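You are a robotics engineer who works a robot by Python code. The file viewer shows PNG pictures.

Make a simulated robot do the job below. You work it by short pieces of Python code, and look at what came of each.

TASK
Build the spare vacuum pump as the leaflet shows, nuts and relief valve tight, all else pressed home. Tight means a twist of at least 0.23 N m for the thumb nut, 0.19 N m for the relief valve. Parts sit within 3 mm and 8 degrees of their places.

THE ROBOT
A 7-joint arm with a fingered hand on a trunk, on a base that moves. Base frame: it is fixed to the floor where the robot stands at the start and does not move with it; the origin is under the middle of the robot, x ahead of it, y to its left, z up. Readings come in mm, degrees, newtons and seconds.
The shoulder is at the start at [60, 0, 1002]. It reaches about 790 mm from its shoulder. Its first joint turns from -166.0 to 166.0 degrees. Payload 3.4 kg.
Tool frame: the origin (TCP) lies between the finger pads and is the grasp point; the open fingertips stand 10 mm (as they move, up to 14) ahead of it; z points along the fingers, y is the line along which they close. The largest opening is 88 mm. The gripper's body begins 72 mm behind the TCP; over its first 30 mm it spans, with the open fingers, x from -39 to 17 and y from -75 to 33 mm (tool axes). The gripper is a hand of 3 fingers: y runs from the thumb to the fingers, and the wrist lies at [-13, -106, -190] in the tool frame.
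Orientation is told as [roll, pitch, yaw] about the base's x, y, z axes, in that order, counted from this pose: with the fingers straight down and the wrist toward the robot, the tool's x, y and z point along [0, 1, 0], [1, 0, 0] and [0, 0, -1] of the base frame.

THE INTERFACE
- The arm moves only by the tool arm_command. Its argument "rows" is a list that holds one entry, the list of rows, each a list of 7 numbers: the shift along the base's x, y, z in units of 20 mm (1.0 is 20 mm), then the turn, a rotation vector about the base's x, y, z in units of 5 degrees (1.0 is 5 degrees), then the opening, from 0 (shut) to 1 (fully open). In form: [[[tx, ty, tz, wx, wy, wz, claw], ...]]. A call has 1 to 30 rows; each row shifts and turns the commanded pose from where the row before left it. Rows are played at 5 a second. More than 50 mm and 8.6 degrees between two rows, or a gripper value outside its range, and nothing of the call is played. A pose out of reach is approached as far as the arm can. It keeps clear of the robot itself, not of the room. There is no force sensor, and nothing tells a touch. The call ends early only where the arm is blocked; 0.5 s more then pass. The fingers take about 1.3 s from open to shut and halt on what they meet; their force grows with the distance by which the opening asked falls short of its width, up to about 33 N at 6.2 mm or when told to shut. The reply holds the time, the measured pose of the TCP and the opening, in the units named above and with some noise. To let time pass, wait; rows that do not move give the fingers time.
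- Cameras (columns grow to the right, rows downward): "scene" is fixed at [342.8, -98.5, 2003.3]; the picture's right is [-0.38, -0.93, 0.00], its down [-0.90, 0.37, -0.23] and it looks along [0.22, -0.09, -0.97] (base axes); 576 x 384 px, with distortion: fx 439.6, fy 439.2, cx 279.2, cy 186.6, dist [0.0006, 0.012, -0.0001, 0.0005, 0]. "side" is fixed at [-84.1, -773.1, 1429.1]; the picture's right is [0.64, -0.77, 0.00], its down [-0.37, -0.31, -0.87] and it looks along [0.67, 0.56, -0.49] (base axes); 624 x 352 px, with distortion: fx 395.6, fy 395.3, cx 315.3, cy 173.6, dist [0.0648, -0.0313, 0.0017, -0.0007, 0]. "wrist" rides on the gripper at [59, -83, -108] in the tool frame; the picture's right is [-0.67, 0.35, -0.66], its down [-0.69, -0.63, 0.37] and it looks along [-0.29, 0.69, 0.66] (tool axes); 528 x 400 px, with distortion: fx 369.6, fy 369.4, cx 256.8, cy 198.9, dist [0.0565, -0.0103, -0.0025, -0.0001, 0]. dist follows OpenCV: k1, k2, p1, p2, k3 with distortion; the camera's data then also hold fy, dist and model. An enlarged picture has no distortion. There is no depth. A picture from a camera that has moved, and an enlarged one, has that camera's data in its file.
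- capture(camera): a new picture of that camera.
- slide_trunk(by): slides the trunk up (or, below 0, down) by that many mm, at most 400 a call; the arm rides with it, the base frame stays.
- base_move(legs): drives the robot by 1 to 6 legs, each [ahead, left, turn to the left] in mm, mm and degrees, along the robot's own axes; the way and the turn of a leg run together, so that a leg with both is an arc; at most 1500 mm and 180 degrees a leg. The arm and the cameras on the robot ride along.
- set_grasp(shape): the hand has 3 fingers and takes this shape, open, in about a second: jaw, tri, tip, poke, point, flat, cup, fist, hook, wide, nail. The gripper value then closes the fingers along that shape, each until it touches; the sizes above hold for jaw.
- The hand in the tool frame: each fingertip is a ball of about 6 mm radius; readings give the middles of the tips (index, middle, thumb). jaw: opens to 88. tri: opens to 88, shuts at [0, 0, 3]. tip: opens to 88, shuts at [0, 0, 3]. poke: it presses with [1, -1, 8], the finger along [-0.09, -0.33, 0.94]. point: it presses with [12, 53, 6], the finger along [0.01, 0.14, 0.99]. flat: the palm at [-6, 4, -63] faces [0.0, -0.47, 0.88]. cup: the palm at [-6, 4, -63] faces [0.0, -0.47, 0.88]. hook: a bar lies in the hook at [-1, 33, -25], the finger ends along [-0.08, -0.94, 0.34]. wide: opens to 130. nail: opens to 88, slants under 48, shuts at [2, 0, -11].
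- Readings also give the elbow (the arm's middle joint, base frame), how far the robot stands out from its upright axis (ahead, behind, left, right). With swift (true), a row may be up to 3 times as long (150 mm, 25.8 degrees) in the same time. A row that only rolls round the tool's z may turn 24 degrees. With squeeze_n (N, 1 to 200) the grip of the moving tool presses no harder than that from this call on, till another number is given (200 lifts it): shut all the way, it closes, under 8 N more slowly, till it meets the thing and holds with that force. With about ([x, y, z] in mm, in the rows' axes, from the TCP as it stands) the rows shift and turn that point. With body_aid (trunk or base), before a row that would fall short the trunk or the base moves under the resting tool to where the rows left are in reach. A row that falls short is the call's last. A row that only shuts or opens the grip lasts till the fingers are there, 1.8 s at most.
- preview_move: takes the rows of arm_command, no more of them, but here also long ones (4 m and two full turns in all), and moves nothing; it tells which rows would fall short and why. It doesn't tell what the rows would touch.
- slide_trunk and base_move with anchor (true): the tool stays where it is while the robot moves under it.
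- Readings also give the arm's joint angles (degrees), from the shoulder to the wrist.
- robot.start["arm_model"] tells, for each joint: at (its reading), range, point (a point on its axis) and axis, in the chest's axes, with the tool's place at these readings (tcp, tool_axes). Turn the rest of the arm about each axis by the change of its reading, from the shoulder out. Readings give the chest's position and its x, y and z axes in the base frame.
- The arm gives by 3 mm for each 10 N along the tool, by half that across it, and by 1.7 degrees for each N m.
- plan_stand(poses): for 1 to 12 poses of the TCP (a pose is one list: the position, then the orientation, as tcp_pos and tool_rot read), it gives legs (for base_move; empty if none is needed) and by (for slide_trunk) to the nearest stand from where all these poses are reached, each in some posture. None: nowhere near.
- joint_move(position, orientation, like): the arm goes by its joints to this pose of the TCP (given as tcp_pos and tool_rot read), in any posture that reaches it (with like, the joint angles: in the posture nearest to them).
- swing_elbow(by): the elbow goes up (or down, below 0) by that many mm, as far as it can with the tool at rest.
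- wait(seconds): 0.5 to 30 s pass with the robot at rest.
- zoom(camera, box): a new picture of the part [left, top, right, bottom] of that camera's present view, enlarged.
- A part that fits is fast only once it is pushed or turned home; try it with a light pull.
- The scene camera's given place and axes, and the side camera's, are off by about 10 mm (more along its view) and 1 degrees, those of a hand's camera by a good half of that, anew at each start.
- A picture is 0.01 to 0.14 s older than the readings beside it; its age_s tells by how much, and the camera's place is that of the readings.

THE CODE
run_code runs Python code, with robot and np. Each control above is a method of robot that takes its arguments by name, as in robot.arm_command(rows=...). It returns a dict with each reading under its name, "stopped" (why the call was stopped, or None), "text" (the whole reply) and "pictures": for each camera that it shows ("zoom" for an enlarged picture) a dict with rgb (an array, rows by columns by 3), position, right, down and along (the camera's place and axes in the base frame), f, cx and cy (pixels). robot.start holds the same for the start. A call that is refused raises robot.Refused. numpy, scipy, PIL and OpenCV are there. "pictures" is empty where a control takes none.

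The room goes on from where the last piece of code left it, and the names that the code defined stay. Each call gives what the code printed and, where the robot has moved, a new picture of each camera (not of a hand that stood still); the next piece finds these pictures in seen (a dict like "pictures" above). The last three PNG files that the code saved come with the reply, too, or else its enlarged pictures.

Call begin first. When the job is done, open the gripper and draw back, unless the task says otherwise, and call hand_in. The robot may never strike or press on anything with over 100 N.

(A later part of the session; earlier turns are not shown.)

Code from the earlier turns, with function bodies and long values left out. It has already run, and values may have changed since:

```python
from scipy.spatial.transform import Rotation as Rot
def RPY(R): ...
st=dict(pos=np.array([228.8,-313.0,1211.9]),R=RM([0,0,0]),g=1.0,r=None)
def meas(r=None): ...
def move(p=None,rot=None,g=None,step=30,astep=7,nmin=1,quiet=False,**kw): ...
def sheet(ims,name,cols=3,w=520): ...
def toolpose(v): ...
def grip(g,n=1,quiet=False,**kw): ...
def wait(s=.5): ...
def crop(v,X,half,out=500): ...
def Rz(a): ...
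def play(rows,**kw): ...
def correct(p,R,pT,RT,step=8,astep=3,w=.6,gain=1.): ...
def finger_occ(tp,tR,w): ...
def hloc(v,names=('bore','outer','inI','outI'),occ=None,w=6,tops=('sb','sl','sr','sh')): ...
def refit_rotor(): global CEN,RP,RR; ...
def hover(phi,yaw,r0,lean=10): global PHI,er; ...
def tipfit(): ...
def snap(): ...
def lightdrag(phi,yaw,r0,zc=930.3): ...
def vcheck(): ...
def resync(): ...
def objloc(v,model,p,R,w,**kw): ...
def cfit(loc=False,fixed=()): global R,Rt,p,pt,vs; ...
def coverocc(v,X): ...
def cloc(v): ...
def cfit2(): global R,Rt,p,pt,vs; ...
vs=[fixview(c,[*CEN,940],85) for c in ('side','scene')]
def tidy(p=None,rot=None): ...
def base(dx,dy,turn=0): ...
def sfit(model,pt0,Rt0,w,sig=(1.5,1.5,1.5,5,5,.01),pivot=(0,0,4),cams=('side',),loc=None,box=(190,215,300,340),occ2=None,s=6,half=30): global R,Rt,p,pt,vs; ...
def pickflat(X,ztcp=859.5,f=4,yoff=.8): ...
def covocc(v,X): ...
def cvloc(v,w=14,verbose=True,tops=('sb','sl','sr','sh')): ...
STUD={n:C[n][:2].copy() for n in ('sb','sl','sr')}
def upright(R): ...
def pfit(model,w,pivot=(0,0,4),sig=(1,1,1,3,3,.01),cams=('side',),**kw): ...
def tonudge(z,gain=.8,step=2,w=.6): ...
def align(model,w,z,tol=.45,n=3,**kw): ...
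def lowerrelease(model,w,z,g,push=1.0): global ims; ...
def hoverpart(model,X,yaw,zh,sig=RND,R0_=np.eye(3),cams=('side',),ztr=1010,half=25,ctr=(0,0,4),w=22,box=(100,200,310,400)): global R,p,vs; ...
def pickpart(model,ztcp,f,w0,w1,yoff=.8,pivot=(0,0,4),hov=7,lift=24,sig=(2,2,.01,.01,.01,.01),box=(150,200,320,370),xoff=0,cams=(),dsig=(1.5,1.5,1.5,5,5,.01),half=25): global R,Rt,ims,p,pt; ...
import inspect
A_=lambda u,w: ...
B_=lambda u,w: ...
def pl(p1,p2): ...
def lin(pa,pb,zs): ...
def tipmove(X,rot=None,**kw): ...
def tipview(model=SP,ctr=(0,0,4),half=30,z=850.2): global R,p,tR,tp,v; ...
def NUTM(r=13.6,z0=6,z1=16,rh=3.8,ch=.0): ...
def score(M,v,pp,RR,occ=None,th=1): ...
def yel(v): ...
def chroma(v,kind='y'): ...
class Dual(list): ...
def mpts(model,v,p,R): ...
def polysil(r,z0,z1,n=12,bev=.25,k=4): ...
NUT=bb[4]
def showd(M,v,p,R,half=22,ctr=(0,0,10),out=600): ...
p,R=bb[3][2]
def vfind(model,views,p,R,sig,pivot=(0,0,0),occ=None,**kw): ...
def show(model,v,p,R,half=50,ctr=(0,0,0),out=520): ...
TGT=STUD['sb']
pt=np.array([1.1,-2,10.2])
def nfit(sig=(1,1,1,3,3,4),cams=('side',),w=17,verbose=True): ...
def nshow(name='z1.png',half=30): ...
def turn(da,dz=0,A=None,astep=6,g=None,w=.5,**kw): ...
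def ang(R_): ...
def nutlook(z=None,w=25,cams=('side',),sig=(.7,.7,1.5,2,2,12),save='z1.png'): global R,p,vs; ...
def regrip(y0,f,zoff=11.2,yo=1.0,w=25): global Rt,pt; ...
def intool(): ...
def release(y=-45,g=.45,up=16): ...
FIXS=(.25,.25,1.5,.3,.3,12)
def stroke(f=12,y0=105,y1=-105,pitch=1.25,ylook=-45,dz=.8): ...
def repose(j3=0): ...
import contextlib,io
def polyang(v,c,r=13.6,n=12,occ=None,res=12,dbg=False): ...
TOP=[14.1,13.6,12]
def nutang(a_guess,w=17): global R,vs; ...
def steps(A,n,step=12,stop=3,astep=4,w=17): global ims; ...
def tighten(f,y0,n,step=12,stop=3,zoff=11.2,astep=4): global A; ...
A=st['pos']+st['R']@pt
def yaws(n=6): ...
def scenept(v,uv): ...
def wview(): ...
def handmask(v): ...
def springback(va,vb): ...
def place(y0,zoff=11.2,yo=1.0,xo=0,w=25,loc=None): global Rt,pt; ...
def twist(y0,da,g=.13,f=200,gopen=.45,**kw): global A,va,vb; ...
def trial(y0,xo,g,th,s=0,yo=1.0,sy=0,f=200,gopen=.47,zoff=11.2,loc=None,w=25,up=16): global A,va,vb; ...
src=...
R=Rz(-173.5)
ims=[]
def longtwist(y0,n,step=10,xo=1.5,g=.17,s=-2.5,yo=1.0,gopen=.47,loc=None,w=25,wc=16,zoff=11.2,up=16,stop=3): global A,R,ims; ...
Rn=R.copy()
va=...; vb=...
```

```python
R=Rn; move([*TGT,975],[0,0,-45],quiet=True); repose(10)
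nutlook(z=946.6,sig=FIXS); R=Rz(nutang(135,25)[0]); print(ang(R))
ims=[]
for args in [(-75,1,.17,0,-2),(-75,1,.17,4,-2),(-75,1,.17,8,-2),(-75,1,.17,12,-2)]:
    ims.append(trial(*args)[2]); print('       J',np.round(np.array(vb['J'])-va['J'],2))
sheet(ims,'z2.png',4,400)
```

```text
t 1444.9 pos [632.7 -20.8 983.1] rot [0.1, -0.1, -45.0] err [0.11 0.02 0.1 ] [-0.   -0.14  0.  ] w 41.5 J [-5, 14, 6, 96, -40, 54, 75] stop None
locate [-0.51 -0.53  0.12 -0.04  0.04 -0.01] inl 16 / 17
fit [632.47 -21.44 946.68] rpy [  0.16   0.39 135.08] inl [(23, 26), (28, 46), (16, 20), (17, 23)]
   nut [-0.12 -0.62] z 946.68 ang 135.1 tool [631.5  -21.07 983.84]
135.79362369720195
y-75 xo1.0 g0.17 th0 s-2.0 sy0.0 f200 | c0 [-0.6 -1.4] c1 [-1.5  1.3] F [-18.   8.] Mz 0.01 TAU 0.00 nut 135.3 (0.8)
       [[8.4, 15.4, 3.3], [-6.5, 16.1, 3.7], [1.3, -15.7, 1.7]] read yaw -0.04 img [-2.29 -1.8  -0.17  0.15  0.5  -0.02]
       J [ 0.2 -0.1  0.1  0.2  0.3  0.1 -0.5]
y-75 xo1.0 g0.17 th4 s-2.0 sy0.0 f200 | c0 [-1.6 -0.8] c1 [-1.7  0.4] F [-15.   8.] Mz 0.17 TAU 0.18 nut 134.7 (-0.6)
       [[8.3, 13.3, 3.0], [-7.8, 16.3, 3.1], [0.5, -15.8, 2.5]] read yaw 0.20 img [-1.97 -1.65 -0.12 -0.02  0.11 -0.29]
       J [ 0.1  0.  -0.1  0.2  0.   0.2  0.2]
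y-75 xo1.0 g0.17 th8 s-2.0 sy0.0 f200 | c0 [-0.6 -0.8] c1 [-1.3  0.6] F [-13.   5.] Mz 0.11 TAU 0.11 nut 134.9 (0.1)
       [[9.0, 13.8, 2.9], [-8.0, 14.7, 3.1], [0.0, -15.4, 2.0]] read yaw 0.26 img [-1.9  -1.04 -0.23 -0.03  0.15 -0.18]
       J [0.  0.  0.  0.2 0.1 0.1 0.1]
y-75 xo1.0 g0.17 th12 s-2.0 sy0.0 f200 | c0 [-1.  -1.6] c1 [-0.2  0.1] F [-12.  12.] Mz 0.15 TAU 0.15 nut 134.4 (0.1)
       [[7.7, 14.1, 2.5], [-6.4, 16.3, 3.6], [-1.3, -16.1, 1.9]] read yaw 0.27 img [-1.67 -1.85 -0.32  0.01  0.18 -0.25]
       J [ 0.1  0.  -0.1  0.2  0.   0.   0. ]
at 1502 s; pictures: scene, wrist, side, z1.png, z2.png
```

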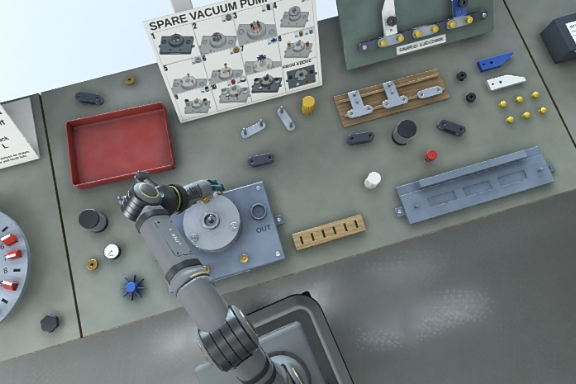

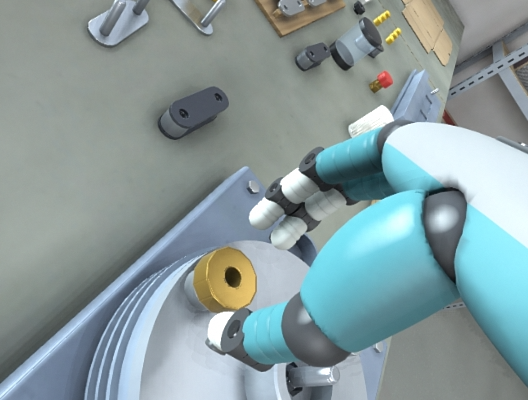

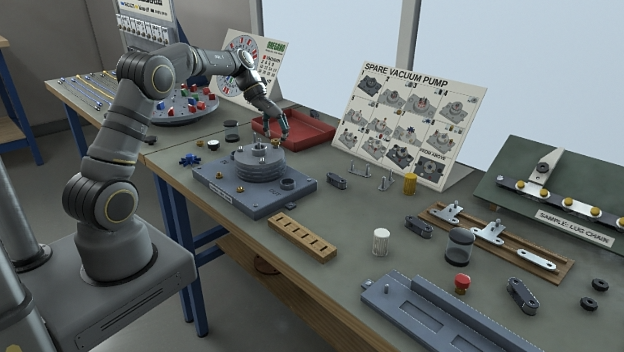

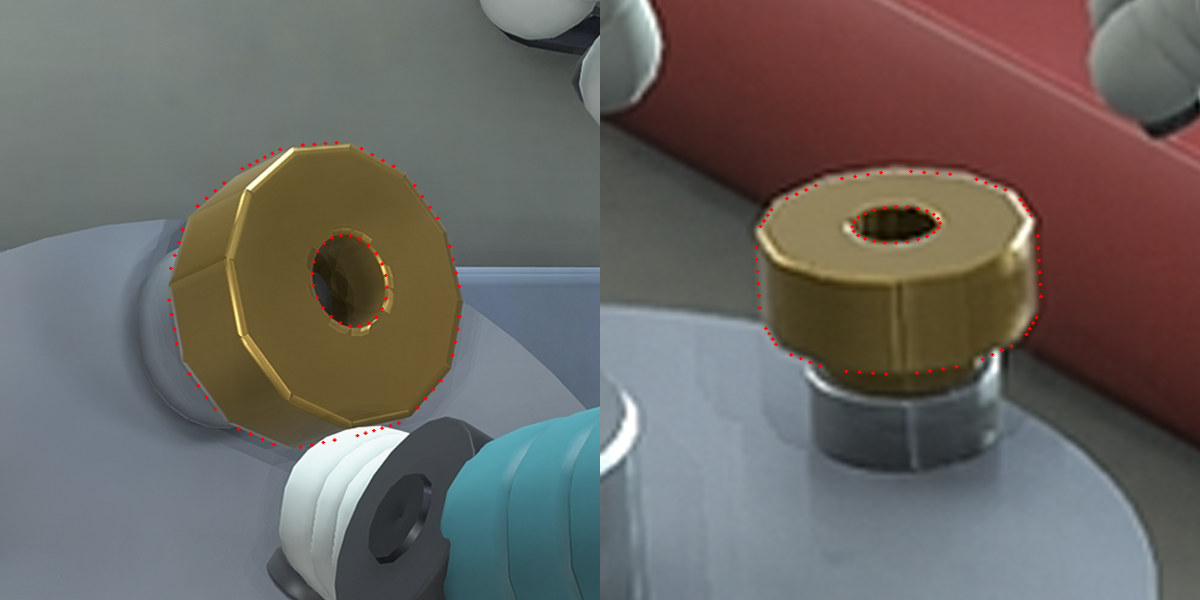

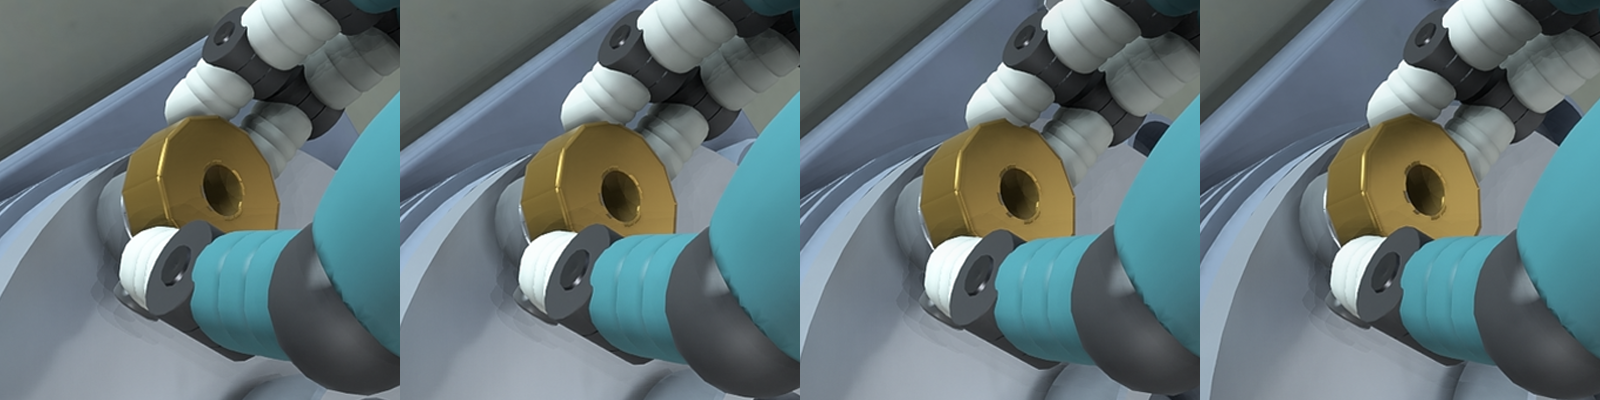

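```python
longtwist(30,9,xo=1.5,g=.16,s=-2.5); sheet(ims[:12],'z1.png',6,300)
longtwist(30,9,xo=2,g=.16,s=-3)
```

```text
hand 0 nut 0.9 (d 0.9) [-0.   0.4 13.3] defl [ 1.8 -1.2  0.1] yawerr 0.13 [[7.6, 13.8], [-7.3, 16.0], [1.4, -16.0]]
hand -10 nut -0.6 (d -1.5) [ 0.4 -0.5 13.5] defl [ 1.6 -1.9 -0.8] yawerr 0.20 [[7.8, 12.9], [-8.7, 14.6], [-0.3, -15.9]]
hand -20 nut -1.1 (d -0.5) [-0.9 -0.3 13.4] defl [ 1.8 -1.2  0.4] yawerr 0.40 [[8.8, 13.4], [-8.7, 15.1], [-3.2, -16.2]]
hand -29 nut -9.3 (d -8.2) [-0.4 -0.4 13.5] defl [ 1.3 -1.2 -0.1] yawerr 0.71 [[8.0, 13.2], [-6.7, 15.1], [-2.1, -17.3]]
hand -40 nut -9.1 (d 0.2) [ 0.3  0.  14.1] defl [ 5.5  3.7 -0.8] yawerr 0.13 [[7.1, 10.5], [-8.5, 13.2], [11.9, 2.2]]
   spring-back shift [-4.15 -5.29 -0.81] turn [-0.09  0.24 -0.02] n 188 med 0.16 => twist 0.01 Nm
total 3.9 now 138.8 mean yawerr 0.36
hand 0 nut -0.0 (d -0.0) [-0.6  0.3 13.4] defl [ 2.8  0.4 -0.2] yawerr 0.11 [[8.4, 11.6], [-6.9, 15.0], [0.1, -17.7]]
hand -10 nut -0.2 (d -0.2) [-0.5  0.5 13.4] defl [ 3.1  0.5 -0.5] yawerr 0.20 [[9.3, 12.4], [-6.9, 15.0], [-2.5, -18.4]]
hand -20 nut -0.6 (d -0.4) [-0.8  0.1 13.4] defl [-1.   1.  -0.4] yawerr 0.10 [[8.3, 13.4], [-7.9, 11.9], [0.2, -17.7]]
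hand -30 nut -0.7 (d -0.1) [-0.7  0.7 13.4] defl [-0.8  1.5 -0.6] yawerr 0.11 [[8.3, 13.4], [-7.8, 13.2], [-1.3, -19.3]]
   spring-back shift [ 0.16  0.47 -0.26] turn [ 0.01 -0.   -0.27] n 160 med 0.17 => twist 0.16 Nm
total 0.3 now 139.2 mean yawerr 0.14
at 1543 s; pictures: scene, wrist, side, z1.png, z2.png
```

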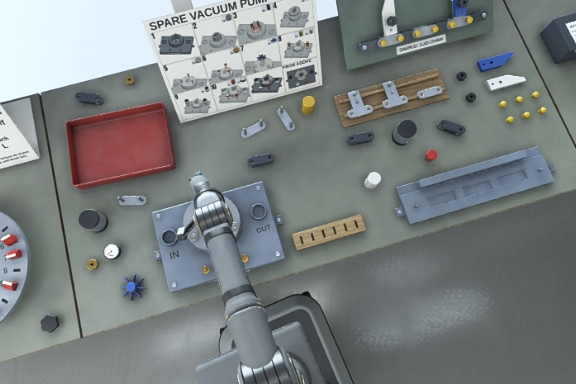

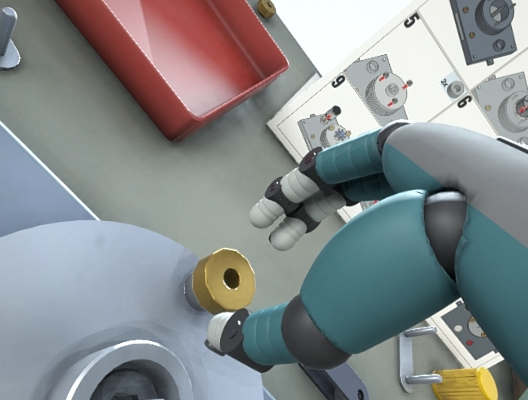

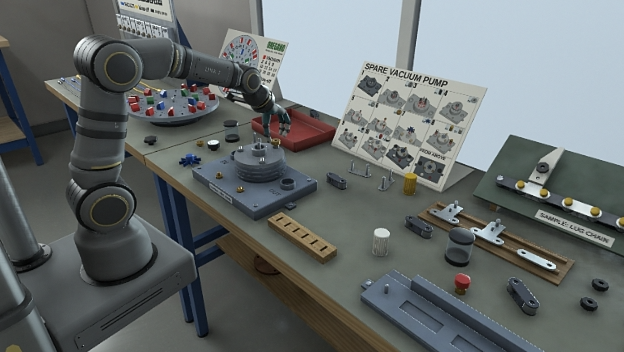

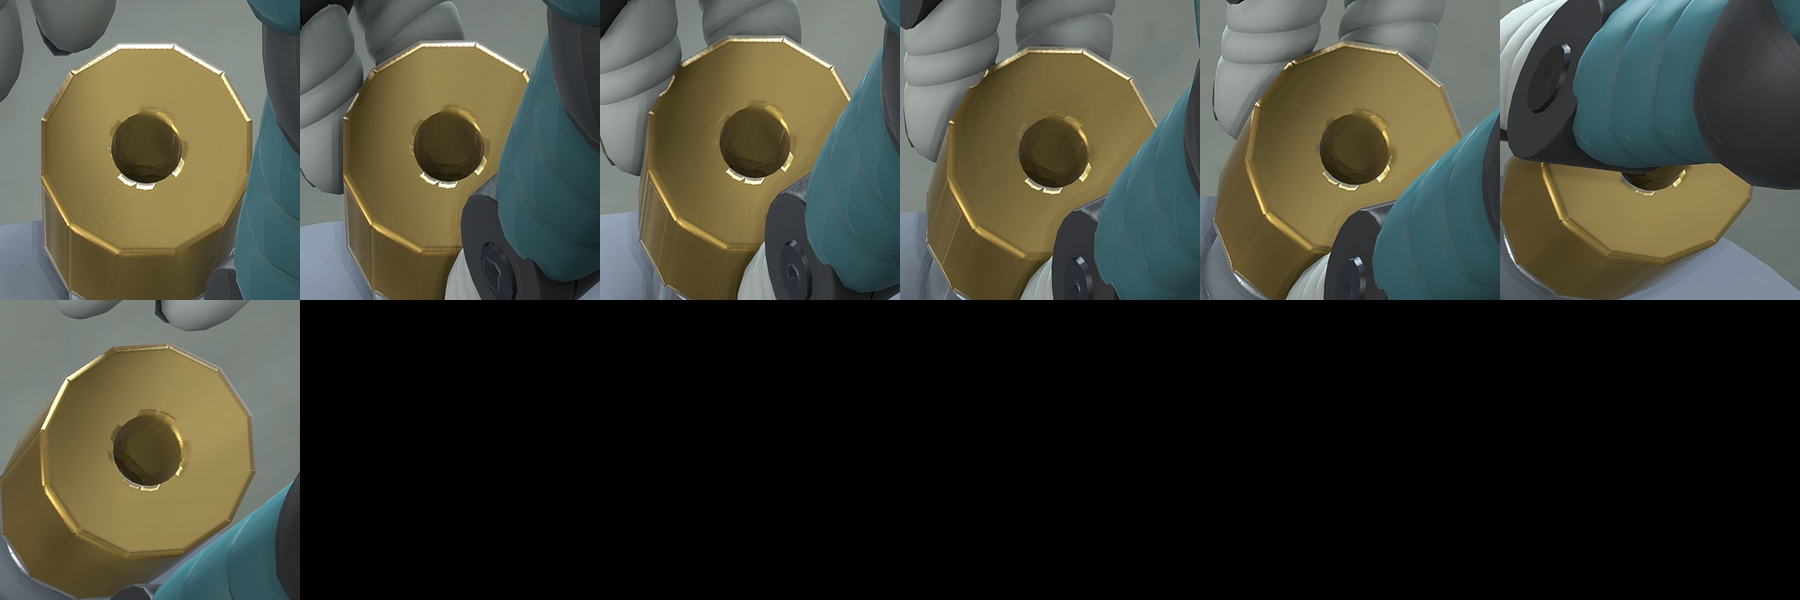

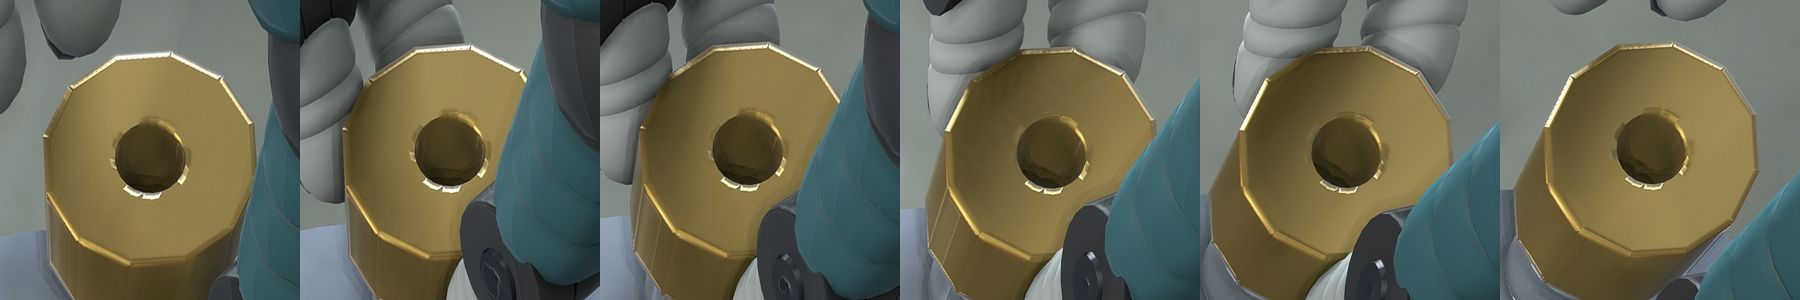

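```python
def trial(y0,xo,g,th,s=0,yo=1.0,sy=0,f=200,gopen=.47,zoff=11.2,loc=None,w=25,up=16,slipy=-9):
    global A,va,vb
    with contextlib.redirect_stdout(io.StringIO()):
        place(y0,xo=xo,yo=yo,zoff=zoff,loc=loc,w=w); a0,h,x,o0,tp=nutang(ang(R),w); A=st['pos']+st['R']@pt; c0=pt.copy()
        grip(g,squeeze_n=f); wait(.5); t1=st['r']['fingertips']; slip=t1[2][1]>slipy
        if not slip:
            n=max(2,int(np.ceil(abs(th)/3))); rows=[]; P=st['pos'].copy(); sh=st['R']@[s,sy,0]
            for i in range(1,n+1):
                Q=A+Rz(-th*i/n)@(st['pos']-A)+sh*i/n; rows.append([*map(float,(Q-P)/20),0.,0.,float(-th/n/5),float(g)]); P=Q
            play(rows); wait(.5); t1=st['r']['fingertips']; slip=t1[2][1]>slipy
        va=wview()
        if slip:
            move(st['pos']+st['R']@[11,9,0],step=3,quiet=True); move(st['pos']+[0,0,up+6],step=5,quiet=True); grip(gopen,quiet=True); move([*TGT,st['pos'][2]],quiet=True); wait(.5)
            a1,h,x,o1,tp=nutang(a0-10,w); tau=np.nan; F=np.zeros(3); tR=st['R']
        else:
            grip(gopen,quiet=True); wait(.5); vb=wview(); sb=springback(va,vb)
            a1,h,x,o1,tp=nutang(a0-min(th,20)/2,w); tR=toolpose(vs[0])[1]
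            cN=np.r_[TGT+x[:2],0]; d=(tp-sb[:3]-cN); F=sb[:3]/.15; tau=-(sb[5]/1.7+(d[0]*F[1]-d[1]*F[0])/1000)
            move(st['pos']+[0,0,up],step=6,quiet=True); wait(.5)
    print('y%d xo%.1f g%.2f th%d s%.1f | c0'%(y0,xo,g,th,s),c0[:2].round(1),'phase %.0f'%((a0-y0)%(360/TOP[2])),'F',(tR.T@F)[:2].round(0),'TAU %.2f nut %.1f (%.1f)'%(tau,a1,a1-a0),'SLIP' if slip else '',np.array(t1)[:,:2].tolist())
    return tau,a1-a0,crop(va,np.r_[TGT,p[2]+9],35,400)
ims=[]
for y0 in (-20,-27,-35,-42,-20,-30):
    ims.append(trial(y0,1.6,.14,8,-3)[2])
sheet(ims,'z2.png',6,300)
```

```text
y-20 xo1.6 g0.14 th8 s-3.0 | c0 [-1.8 -1.1] phase 8 F [-24.  13.] TAU 0.29 nut 138.9 (0.5)  [[8.2, 14.3], [-7.1, 16.0], [-2.1, -16.3]]
y-27 xo1.6 g0.14 th8 s-3.0 | c0 [-1.7 -1.3] phase 16 F [-33.  12.] TAU 0.34 nut 138.7 (-0.1)  [[7.2, 10.2], [-6.7, 15.0], [-0.4, -16.3]]
y-35 xo1.6 g0.14 th8 s-3.0 | c0 [-1.5 -0.8] phase 24 F [-3.  4.] TAU -0.02 nut 138.7 (-0.0)  [[8.8, 13.5], [-7.1, 12.4], [1.7, -17.0]]
y-42 xo1.6 g0.14 th8 s-3.0 | c0 [-1.8 -0.9] phase 1 F [-14.   7.] TAU 0.19 nut 138.4 (-0.2)  [[8.0, 13.1], [-8.0, 15.5], [0.2, -16.7]]
y-20 xo1.6 g0.14 th8 s-3.0 | c0 [-1.7 -1.3] phase 9 F [-27.   5.] TAU 0.24 nut 138.6 (-0.2)  [[8.2, 12.0], [-8.0, 15.1], [2.1, -14.6]]
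y-30 xo1.6 g0.14 th8 s-3.0 | c0 [-1.2 -0.6] phase 19 F [-25.   9.] TAU 0.27 nut 138.4 (-0.2)  [[8.0, 12.6], [-6.6, 15.2], [0.3, -16.0]]
at 1627 s; pictures: scene, wrist, side, z2.png
```

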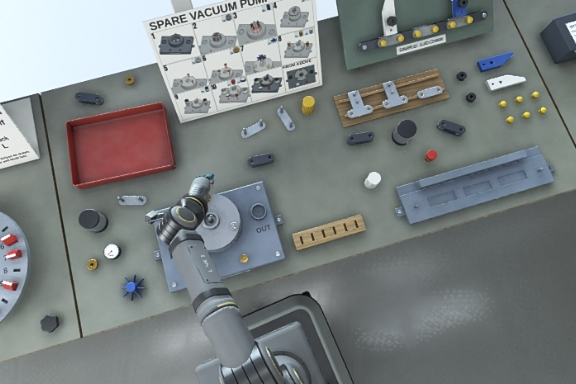

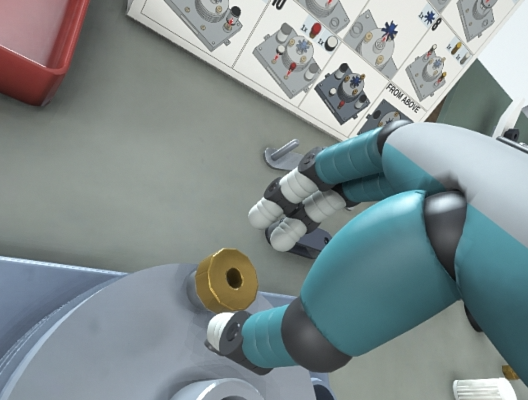

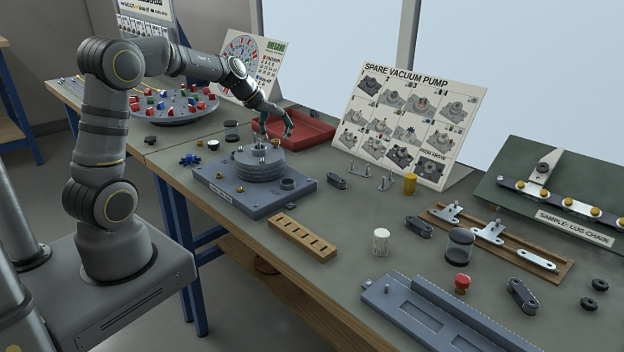

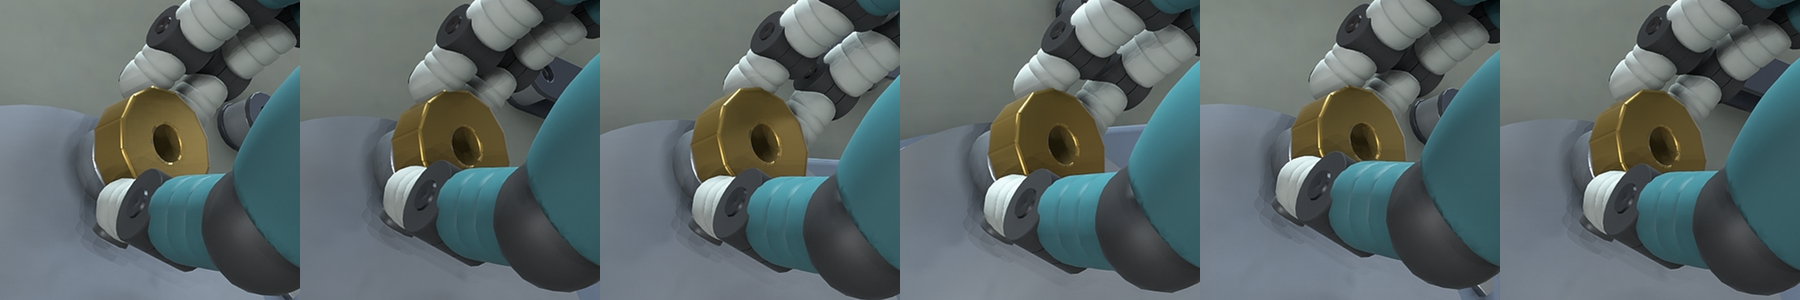

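```python
NUTANG={'sb':ang(R)}
tidy([640,60,1120],[0,0,10])
grip(.45,quiet=True)
hoverpart(NUT,[604,316,850.2],15,905,sig=(3,3,.01,.01,.01,12),cams=(),ctr=(0,0,9),w=25)
x,o=polyang(vs[0],p+[0,0,14.1],occ=finger_occ(*toolpose(vs[0]),25)); print(x); R=Rz(x[0]); sheet([o],'z2.png',1,400)
```

```text
t 1630.6 pos [ 641.3   62.  1120. ] rot [-0.1, -0.5, 10.2] err [ 0.31 -0.12 -0.05] [-0.03  0.03  0.09] w 40.5 J [-2, 11, 6, 75, 0, 57, -2] stop None
 t 1635.9 pos [604.2 315.7 903.9] rot [0.1, 0.1, 14.8] err [ 0.2 -0.3 -1.1] [ 0.07  0.12 -0.2 ] w 40.3 J [-34, 33, 8, 83, -35, 34, 49] stop None
fit [603.42 313.85 850.2 ] rpy [-0.   -0.    1.82] inl [(27, 44), (12, 23)]
[-1.8  -0.12 -0.01 13.66]
at 1636 s; pictures: scene, wrist, side, z1.png, z2.png
```

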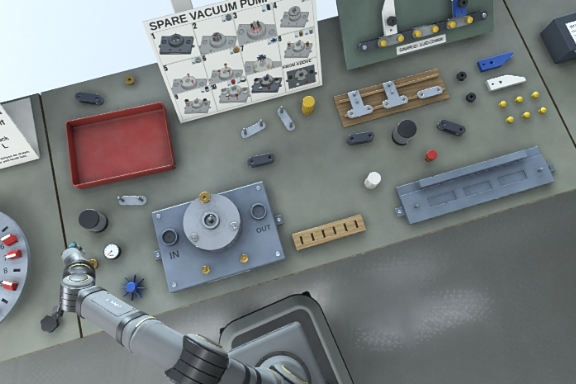

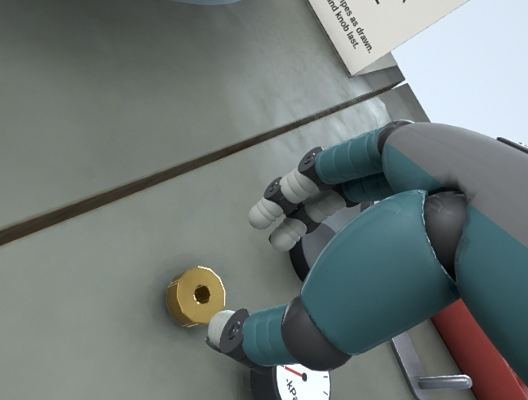

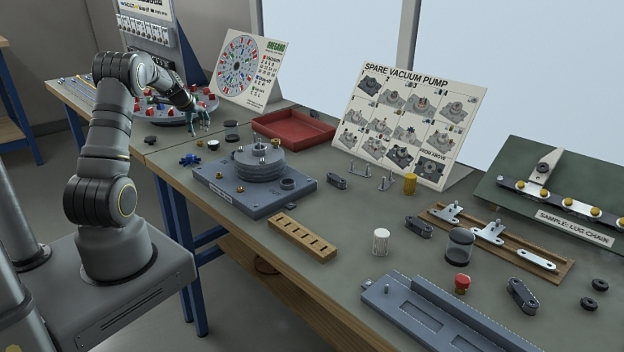

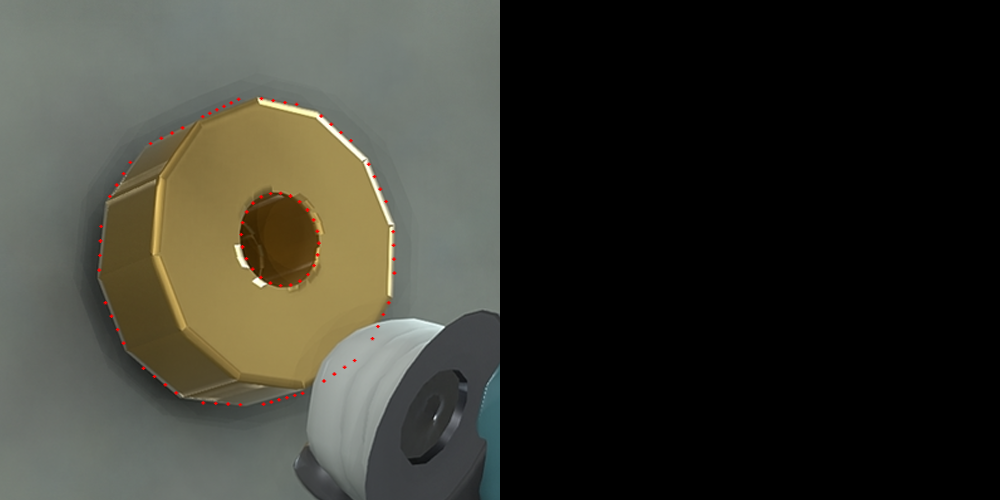

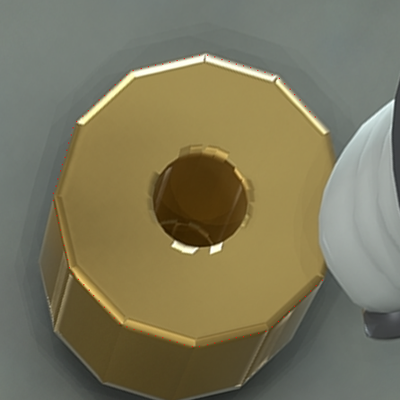

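```python
pickpart(NUT,861.3,8,25,18,yoff=.5,pivot=(0,0,9),hov=14,lift=20,sig=(2,2,.01,.01,.01,3),dsig=(.7,.7,.7,3,3,4),cams=())
sheet(ims,'z2.png',3,400)
move([604,314,1030],step=15); move([580,120,1030],[0,0,0],step=25)
base(-55,20)
TGT=STUD['sl']
move([*TGT,1020],[0,0,-35],step=20); move([*TGT,978],step=8); wait()
nfit(sig=(1.5,1.5,1.5,4,4,6)); nshow()
```

```text
goto [602.94 313.72 875.3 ] at [603.03 313.81 875.02] [ 0.14  0.14 14.77] cmd [603.09 315.88 877.17] w 40.3 J [-36, 35, 6, 86, -37, 30, 53]
  centre [-0.54 -0.67] z 850.2
  centre [-0.55 -0.65] z 850.2
  centre [-0.    0.57] z 850.2
 t 1644.4 pos [602.2 314.5 861.6] rot [0.1, 0.1, 14.8] err [-0.02 -0.32 -1.25] [ 0.07  0.12 -0.2 ] w 40.3 J [-36, 36, 4, 86, -38, 28, 55] stop None
grip 0 w 19.9 [[7.4, 15.0, 3.5], [-7.5, 13.7, 2.8], [0.3, -18.1, 1.9]]
fit [602.62 315.48 869.42] rpy [ 3.05 -0.5  -0.97] inl [(21, 30), (17, 20)]
   in tool [ 0.03  0.75 12.72] axis [-0.05 -0.03 -1.  ] tool [601.95 315.24 882.14] w 19.8 [[7.4, 15.0, 3.5], [-7.5, 13.7, 2.8], [-0.5, -18.2, 3.1]] dz -0.7
 t 1651.6 pos [ 603.9  312.  1028.8] rot [0.1, 0.1, 14.8] err [-0.1 -2.  -1.2] [ 0.07  0.12 -0.2 ] w 19.8 J [-31, 28, 13, 69, -27, 53, 37] stop None
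 t 1653.7 pos [ 580.5  118.9 1029.3] rot [-0.2, 0.1, -0.1] err [ 0.5 -1.1 -0.7] [-0.2  0.1 -0.1] w 19.7 J [-17, 1, 5, 103, -20, 43, 33] stop None
chest [38.1, -5.1, 1000.5] [40.4, -4.7, 0.7] tcp [ 525.18  139.51 1029.39]
 t 1657.2 pos [ 551.6   37.7 1018.7] rot [-0.1, 0.0, -35.0] err [ 0.45 -0.7  -1.3 ] [-0.08  0.06  0.  ] w 19.4 J [-14, 6, 0, 98, -34, 54, 65] stop None
 t 1658.8 pos [552.  37. 976.] rot [-0.1, -0.1, -35.0] err [ 0.85 -1.4  -2.  ] [-0.14 -0.02 -0.  ] w 19.3 J [-15, 8, -1, 104, -38, 48, 70] stop None
locate [-0.1  -0.06  0.12 -0.01  0.   -0.01] inl 26 / 28
fit [551.58  38.57 966.21] rpy [  1.18   0.75 -51.06] inl [(18, 21), (27, 33), (16, 19), (11, 22)]
   in tool [ 1.01 -0.79 10.82] axis [-0.02  0.01 -1.  ] tool [551.63  37.31 977.03] w 19.3 [[8.5, 15.3, 3.3], [-7.5, 13.7, 2.8], [-0.1, -17.0, 0.7]] dz -1.0
   off target [0.42 0.17] z 966.2 axis [-0.01 -0.02  1.  ]
at 1659 s; pictures: scene, wrist, side, z2.png, z1.png
```

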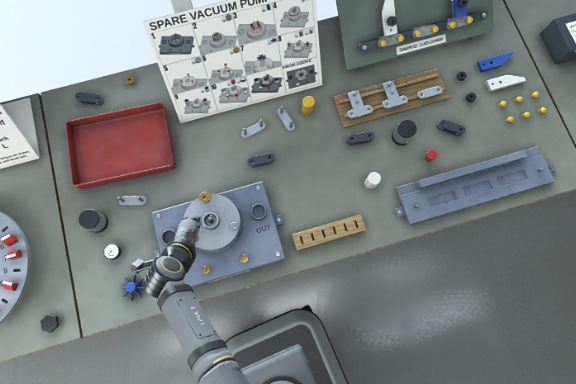

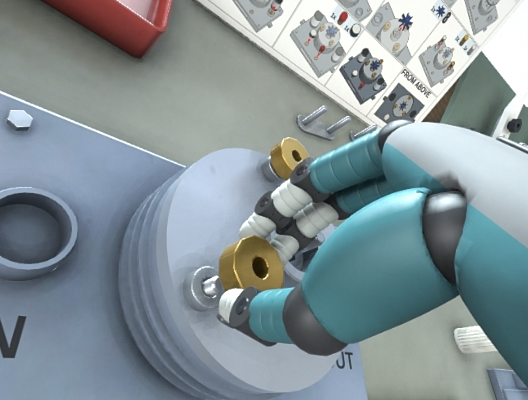

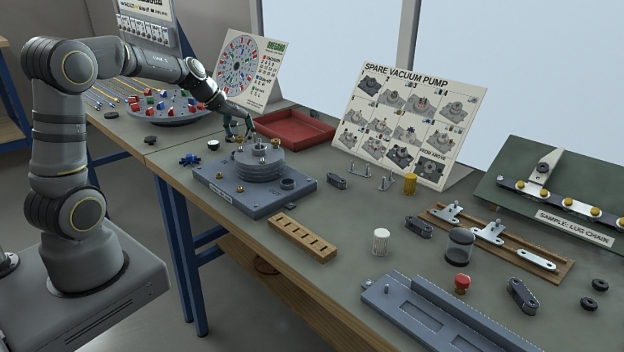

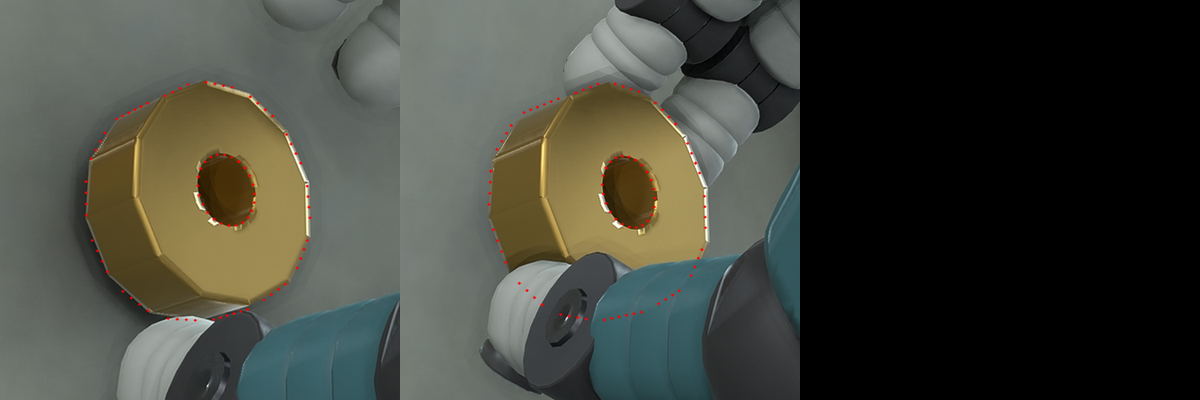

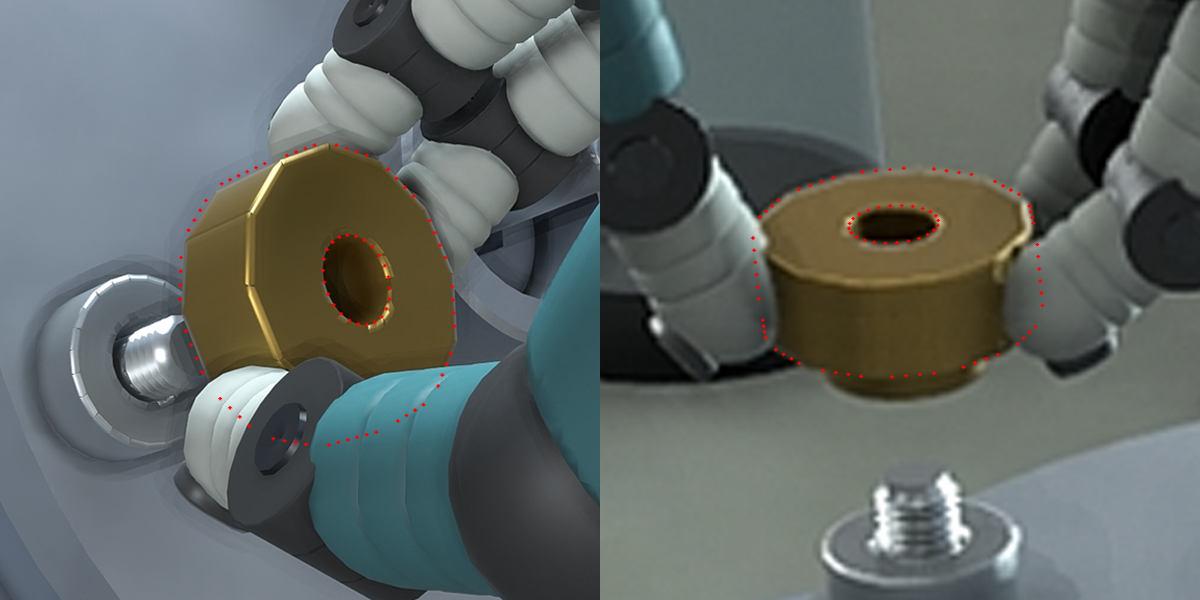

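```python
def startnut(yend=-105):
    correct(p,R,[*TGT,958],upright(R),step=4,gain=.6); nfit()
    for i in range(4):
        tonudge(956,.6); nfit()
        if np.linalg.norm(p[:2]-TGT)<.5: break
    tonudge(953,.4,step=1.5); nfit()
    tonudge(950.5,.3,step=1.5); nfit(); nshow('z2.png')
    if p[2]>952.4 or np.linalg.norm(p[:2]-TGT)>1: raise RuntimeError('not on')
    turn(yend-RPY(st['R'])[2],-.3); nfit(cams=())
    release(); nutlook(z=951.3,sig=(.7,.7,1.5,2,2,12))
startnut()
```

```text
locate [-0.21 -0.01  0.01 -0.    0.   -0.01] inl 25 / 26
fit [551.14  39.1  958.44] rpy [  0.73   0.48 -51.29] inl [(18, 21), (27, 33), (16, 21), (11, 20)]
   in tool [ 1.03 -0.77 10.83] axis [-0.02  0.01 -1.  ] tool [551.21  37.92 969.28] w 19.4 [[8.5, 15.3, 3.3], [-7.5, 13.7, 2.8], [0.9, -17.4, 2.0]] dz -0.5
   off target [-0.01  0.7 ] z 958.4 axis [-0.   -0.01  1.  ]
locate [-0.18  0.11  0.08  0.    0.01 -0.01] inl 25 / 25
fit [550.6   38.29 955.76] rpy [  1.77   2.28 -51.17] inl [(25, 30), (27, 32), (7, 14), (8, 21)]
   in tool [ 1.21 -0.99 10.61] axis [-0.05  0.03 -1.  ] tool [550.75  36.83 966.38] w 19.4 [[8.5, 15.3, 3.3], [-7.5, 13.7, 2.8], [0.9, -17.4, 2.0]] dz -1.0
   off target [-0.55 -0.12] z 955.8 axis [ 0.   -0.05  1.  ]
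locate [ 0.69 -0.41  0.29 -0.03 -0.04  0.04] inl 23 / 23
fit [551.2   38.61 956.49] rpy [  2.52   1.76 -49.59] inl [(26, 32), (28, 31), (4, 13), (9, 19)]
   in tool [ 1.19 -0.91 10.65] axis [-0.06  0.02 -1.  ] tool [551.29  37.22 967.15] w 19.4 [[8.5, 15.3, 3.3], [-7.5, 13.7, 2.8], [0.9, -17.4, 2.0]] dz -0.4
   off target [0.05 0.2 ] z 956.5 axis [-0.01 -0.05  1.  ]
locate [ 0.08  0.86 -0.16  0.05 -0.01  0.03] inl 21 / 22
fit [550.98  38.86 952.23] rpy [  1.55   1.07 -51.36] inl [(21, 22), (28, 33), (7, 13), (10, 17)]
   in tool [ 0.95 -2.09 10.36] axis [-0.04  0.01 -1.  ] tool [552.19  36.98 962.6 ] w 19.2 [[7.3, 14.4, 2.8], [-7.5, 13.7, 2.8], [0.6, -16.8, 1.6]] dz -1.5
   off target [-0.17  0.45] z 952.2 axis [-0.01 -0.03  1.  ]
locate [-0.04 -0.    0.03  0.    0.   -0.  ] inl 22 / 22
fit [550.93  38.72 952.32] rpy [  2.71   1.55 -49.61] inl [(26, 31), (26, 35), (6, 13), (9, 19)]
   in tool [ 1.21 -1.6  10.09] axis [-0.06  0.02 -1.  ] tool [551.57  36.92 962.43] w 19.5 [[7.3, 14.4, 2.8], [-7.5, 13.7, 2.8], [0.6, -16.8, 1.6]] dz 0.1
   off target [-0.22  0.31] z 952.3 axis [-0.02 -0.05  1.  ]
 t 1670.1 pos [550.9  37.5 961.9] rot [-0.7, -0.3, -104.6] err [ 1.84 -0.88 -0.18] [-0.09 -0.09  0.4 ] w 18.9 J [-22, 36, -7, 67, -27, 97, 122] stop None
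locate [-1.1  -0.68 -0.11 -0.02 -0.01 -0.04] inl 47 / 50
fit [549.82  37.09 950.04] rpy [   0.11   -0.45 -118.33] inl [(32, 37), (14, 17)]
   in tool [ 0.37  0.07 11.91] axis [-0.01 -0.   -1.  ] tool [549.61  37.28 961.95] w 18.9 [[8.3, 15.1, 4.2], [-7.5, 13.7, 2.8], [-0.1, -18.6, 2.2]] dz -0.1
   off target [-1.33 -1.31] z 950.0 axis [0.   0.01 1.  ]
locate [-0.02 -0.47 -0.53  0.03  0.   -0.01] inl 27 / 28
fit [551.2   38.63 951.92] rpy [   0.24    0.78 -119.44] inl [(16, 19), (36, 52), (16, 20), (10, 21)]
   nut [0.04 0.22] z 951.92 ang -119.5 tool [551.93  37.46 977.73]
at 1676 s; pictures: scene, wrist, side, z2.png, z1.png
```

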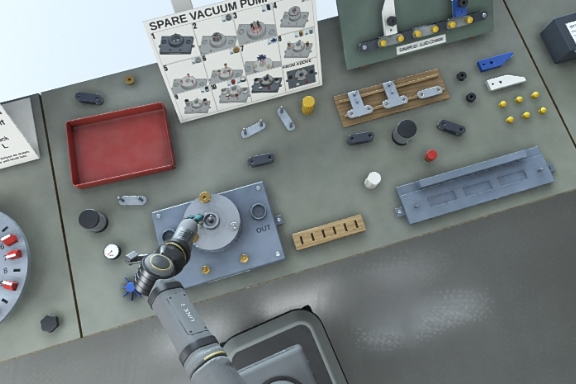

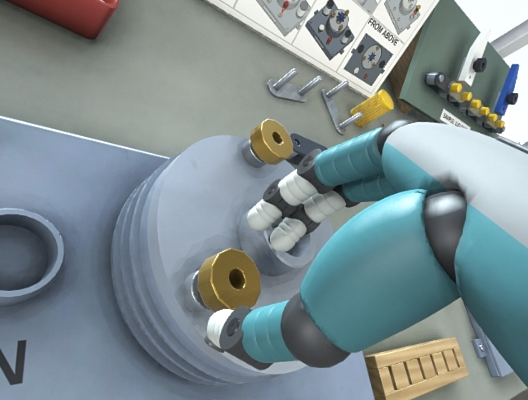

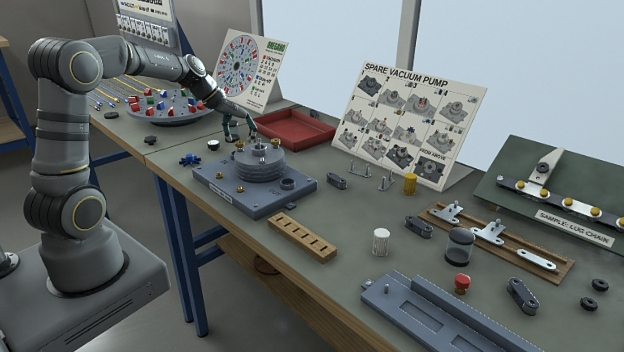

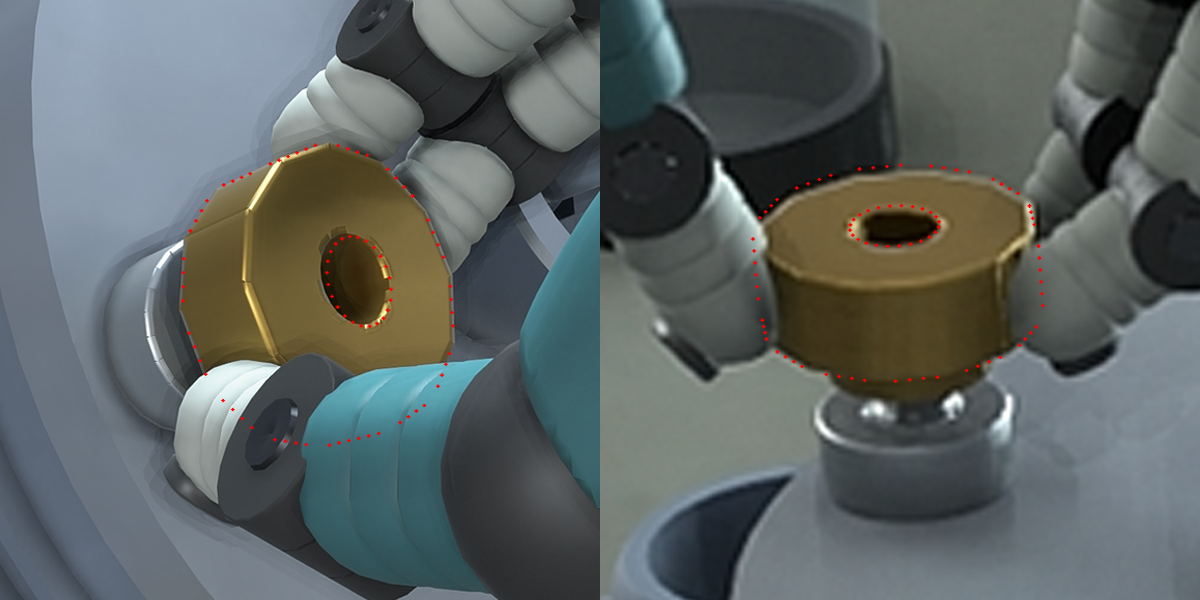

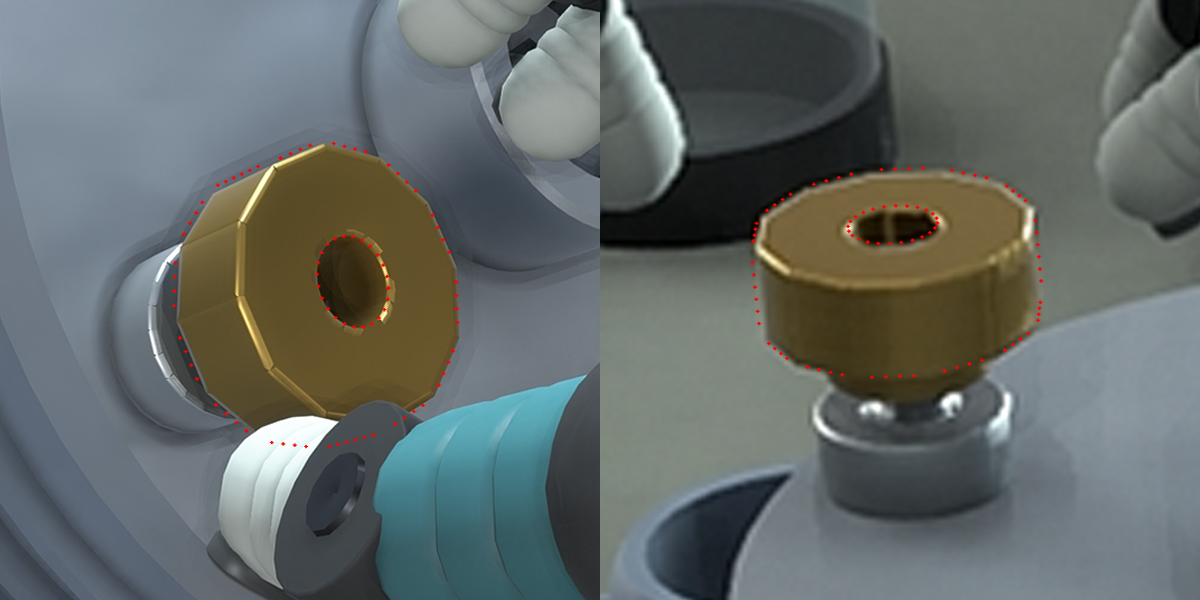

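```python
def rundown(n,y0,y1,zstop=947.3,f=12,ylook=-45):
    global R
    for i in range(n):
        if abs(st['r']['joint angles'][2])>22: repose(5)
        z0=p[2]
        with contextlib.redirect_stdout(io.StringIO()):
            regrip(y0,f); A=st['pos']+st['R']@pt; a0=ang(R)
            turn(y1-y0,0.,A,astep=7); T=st['r']['fingertips']; e=meas()[0]-st['pos']
            release(ylook); a=nutang(a0+y1-y0+5,25)[0]; nutlook(z=z0-.6,sig=(.25,.25,1.5,.3,.3,.5)); R=Rz(a)
        print('z %.2f dz %.2f lag %.1f'%(p[2],p[2]-z0,((a-(a0+y1-y0))+180)%360-180),'err',e.round(1),T,'J3',st['r']['joint angles'][2])
        if p[2]<zstop or p[2]-z0>-.2: break
R=Rz(nutang(ang(R),25)[0])
rundown(4,75,-108)
```

```text
z 949.16 dz -2.76 lag -0.8 err [ 1.6 -0.5 -1.1] [[7.5, 13.5, 4.3], [-8.3, 13.8, 3.1], [-0.1, -16.7, 2.5]] J3 -7.5
z 950.77 dz 1.61 lag 1.3 err [ 0.2 -0.4 -3.3] [[8.3, 14.7, 2.6], [-7.8, 13.7, 2.9], [0.0, -17.7, 3.7]] J3 -12.8
at 1722 s; pictures: scene, wrist, side, z1.png
```

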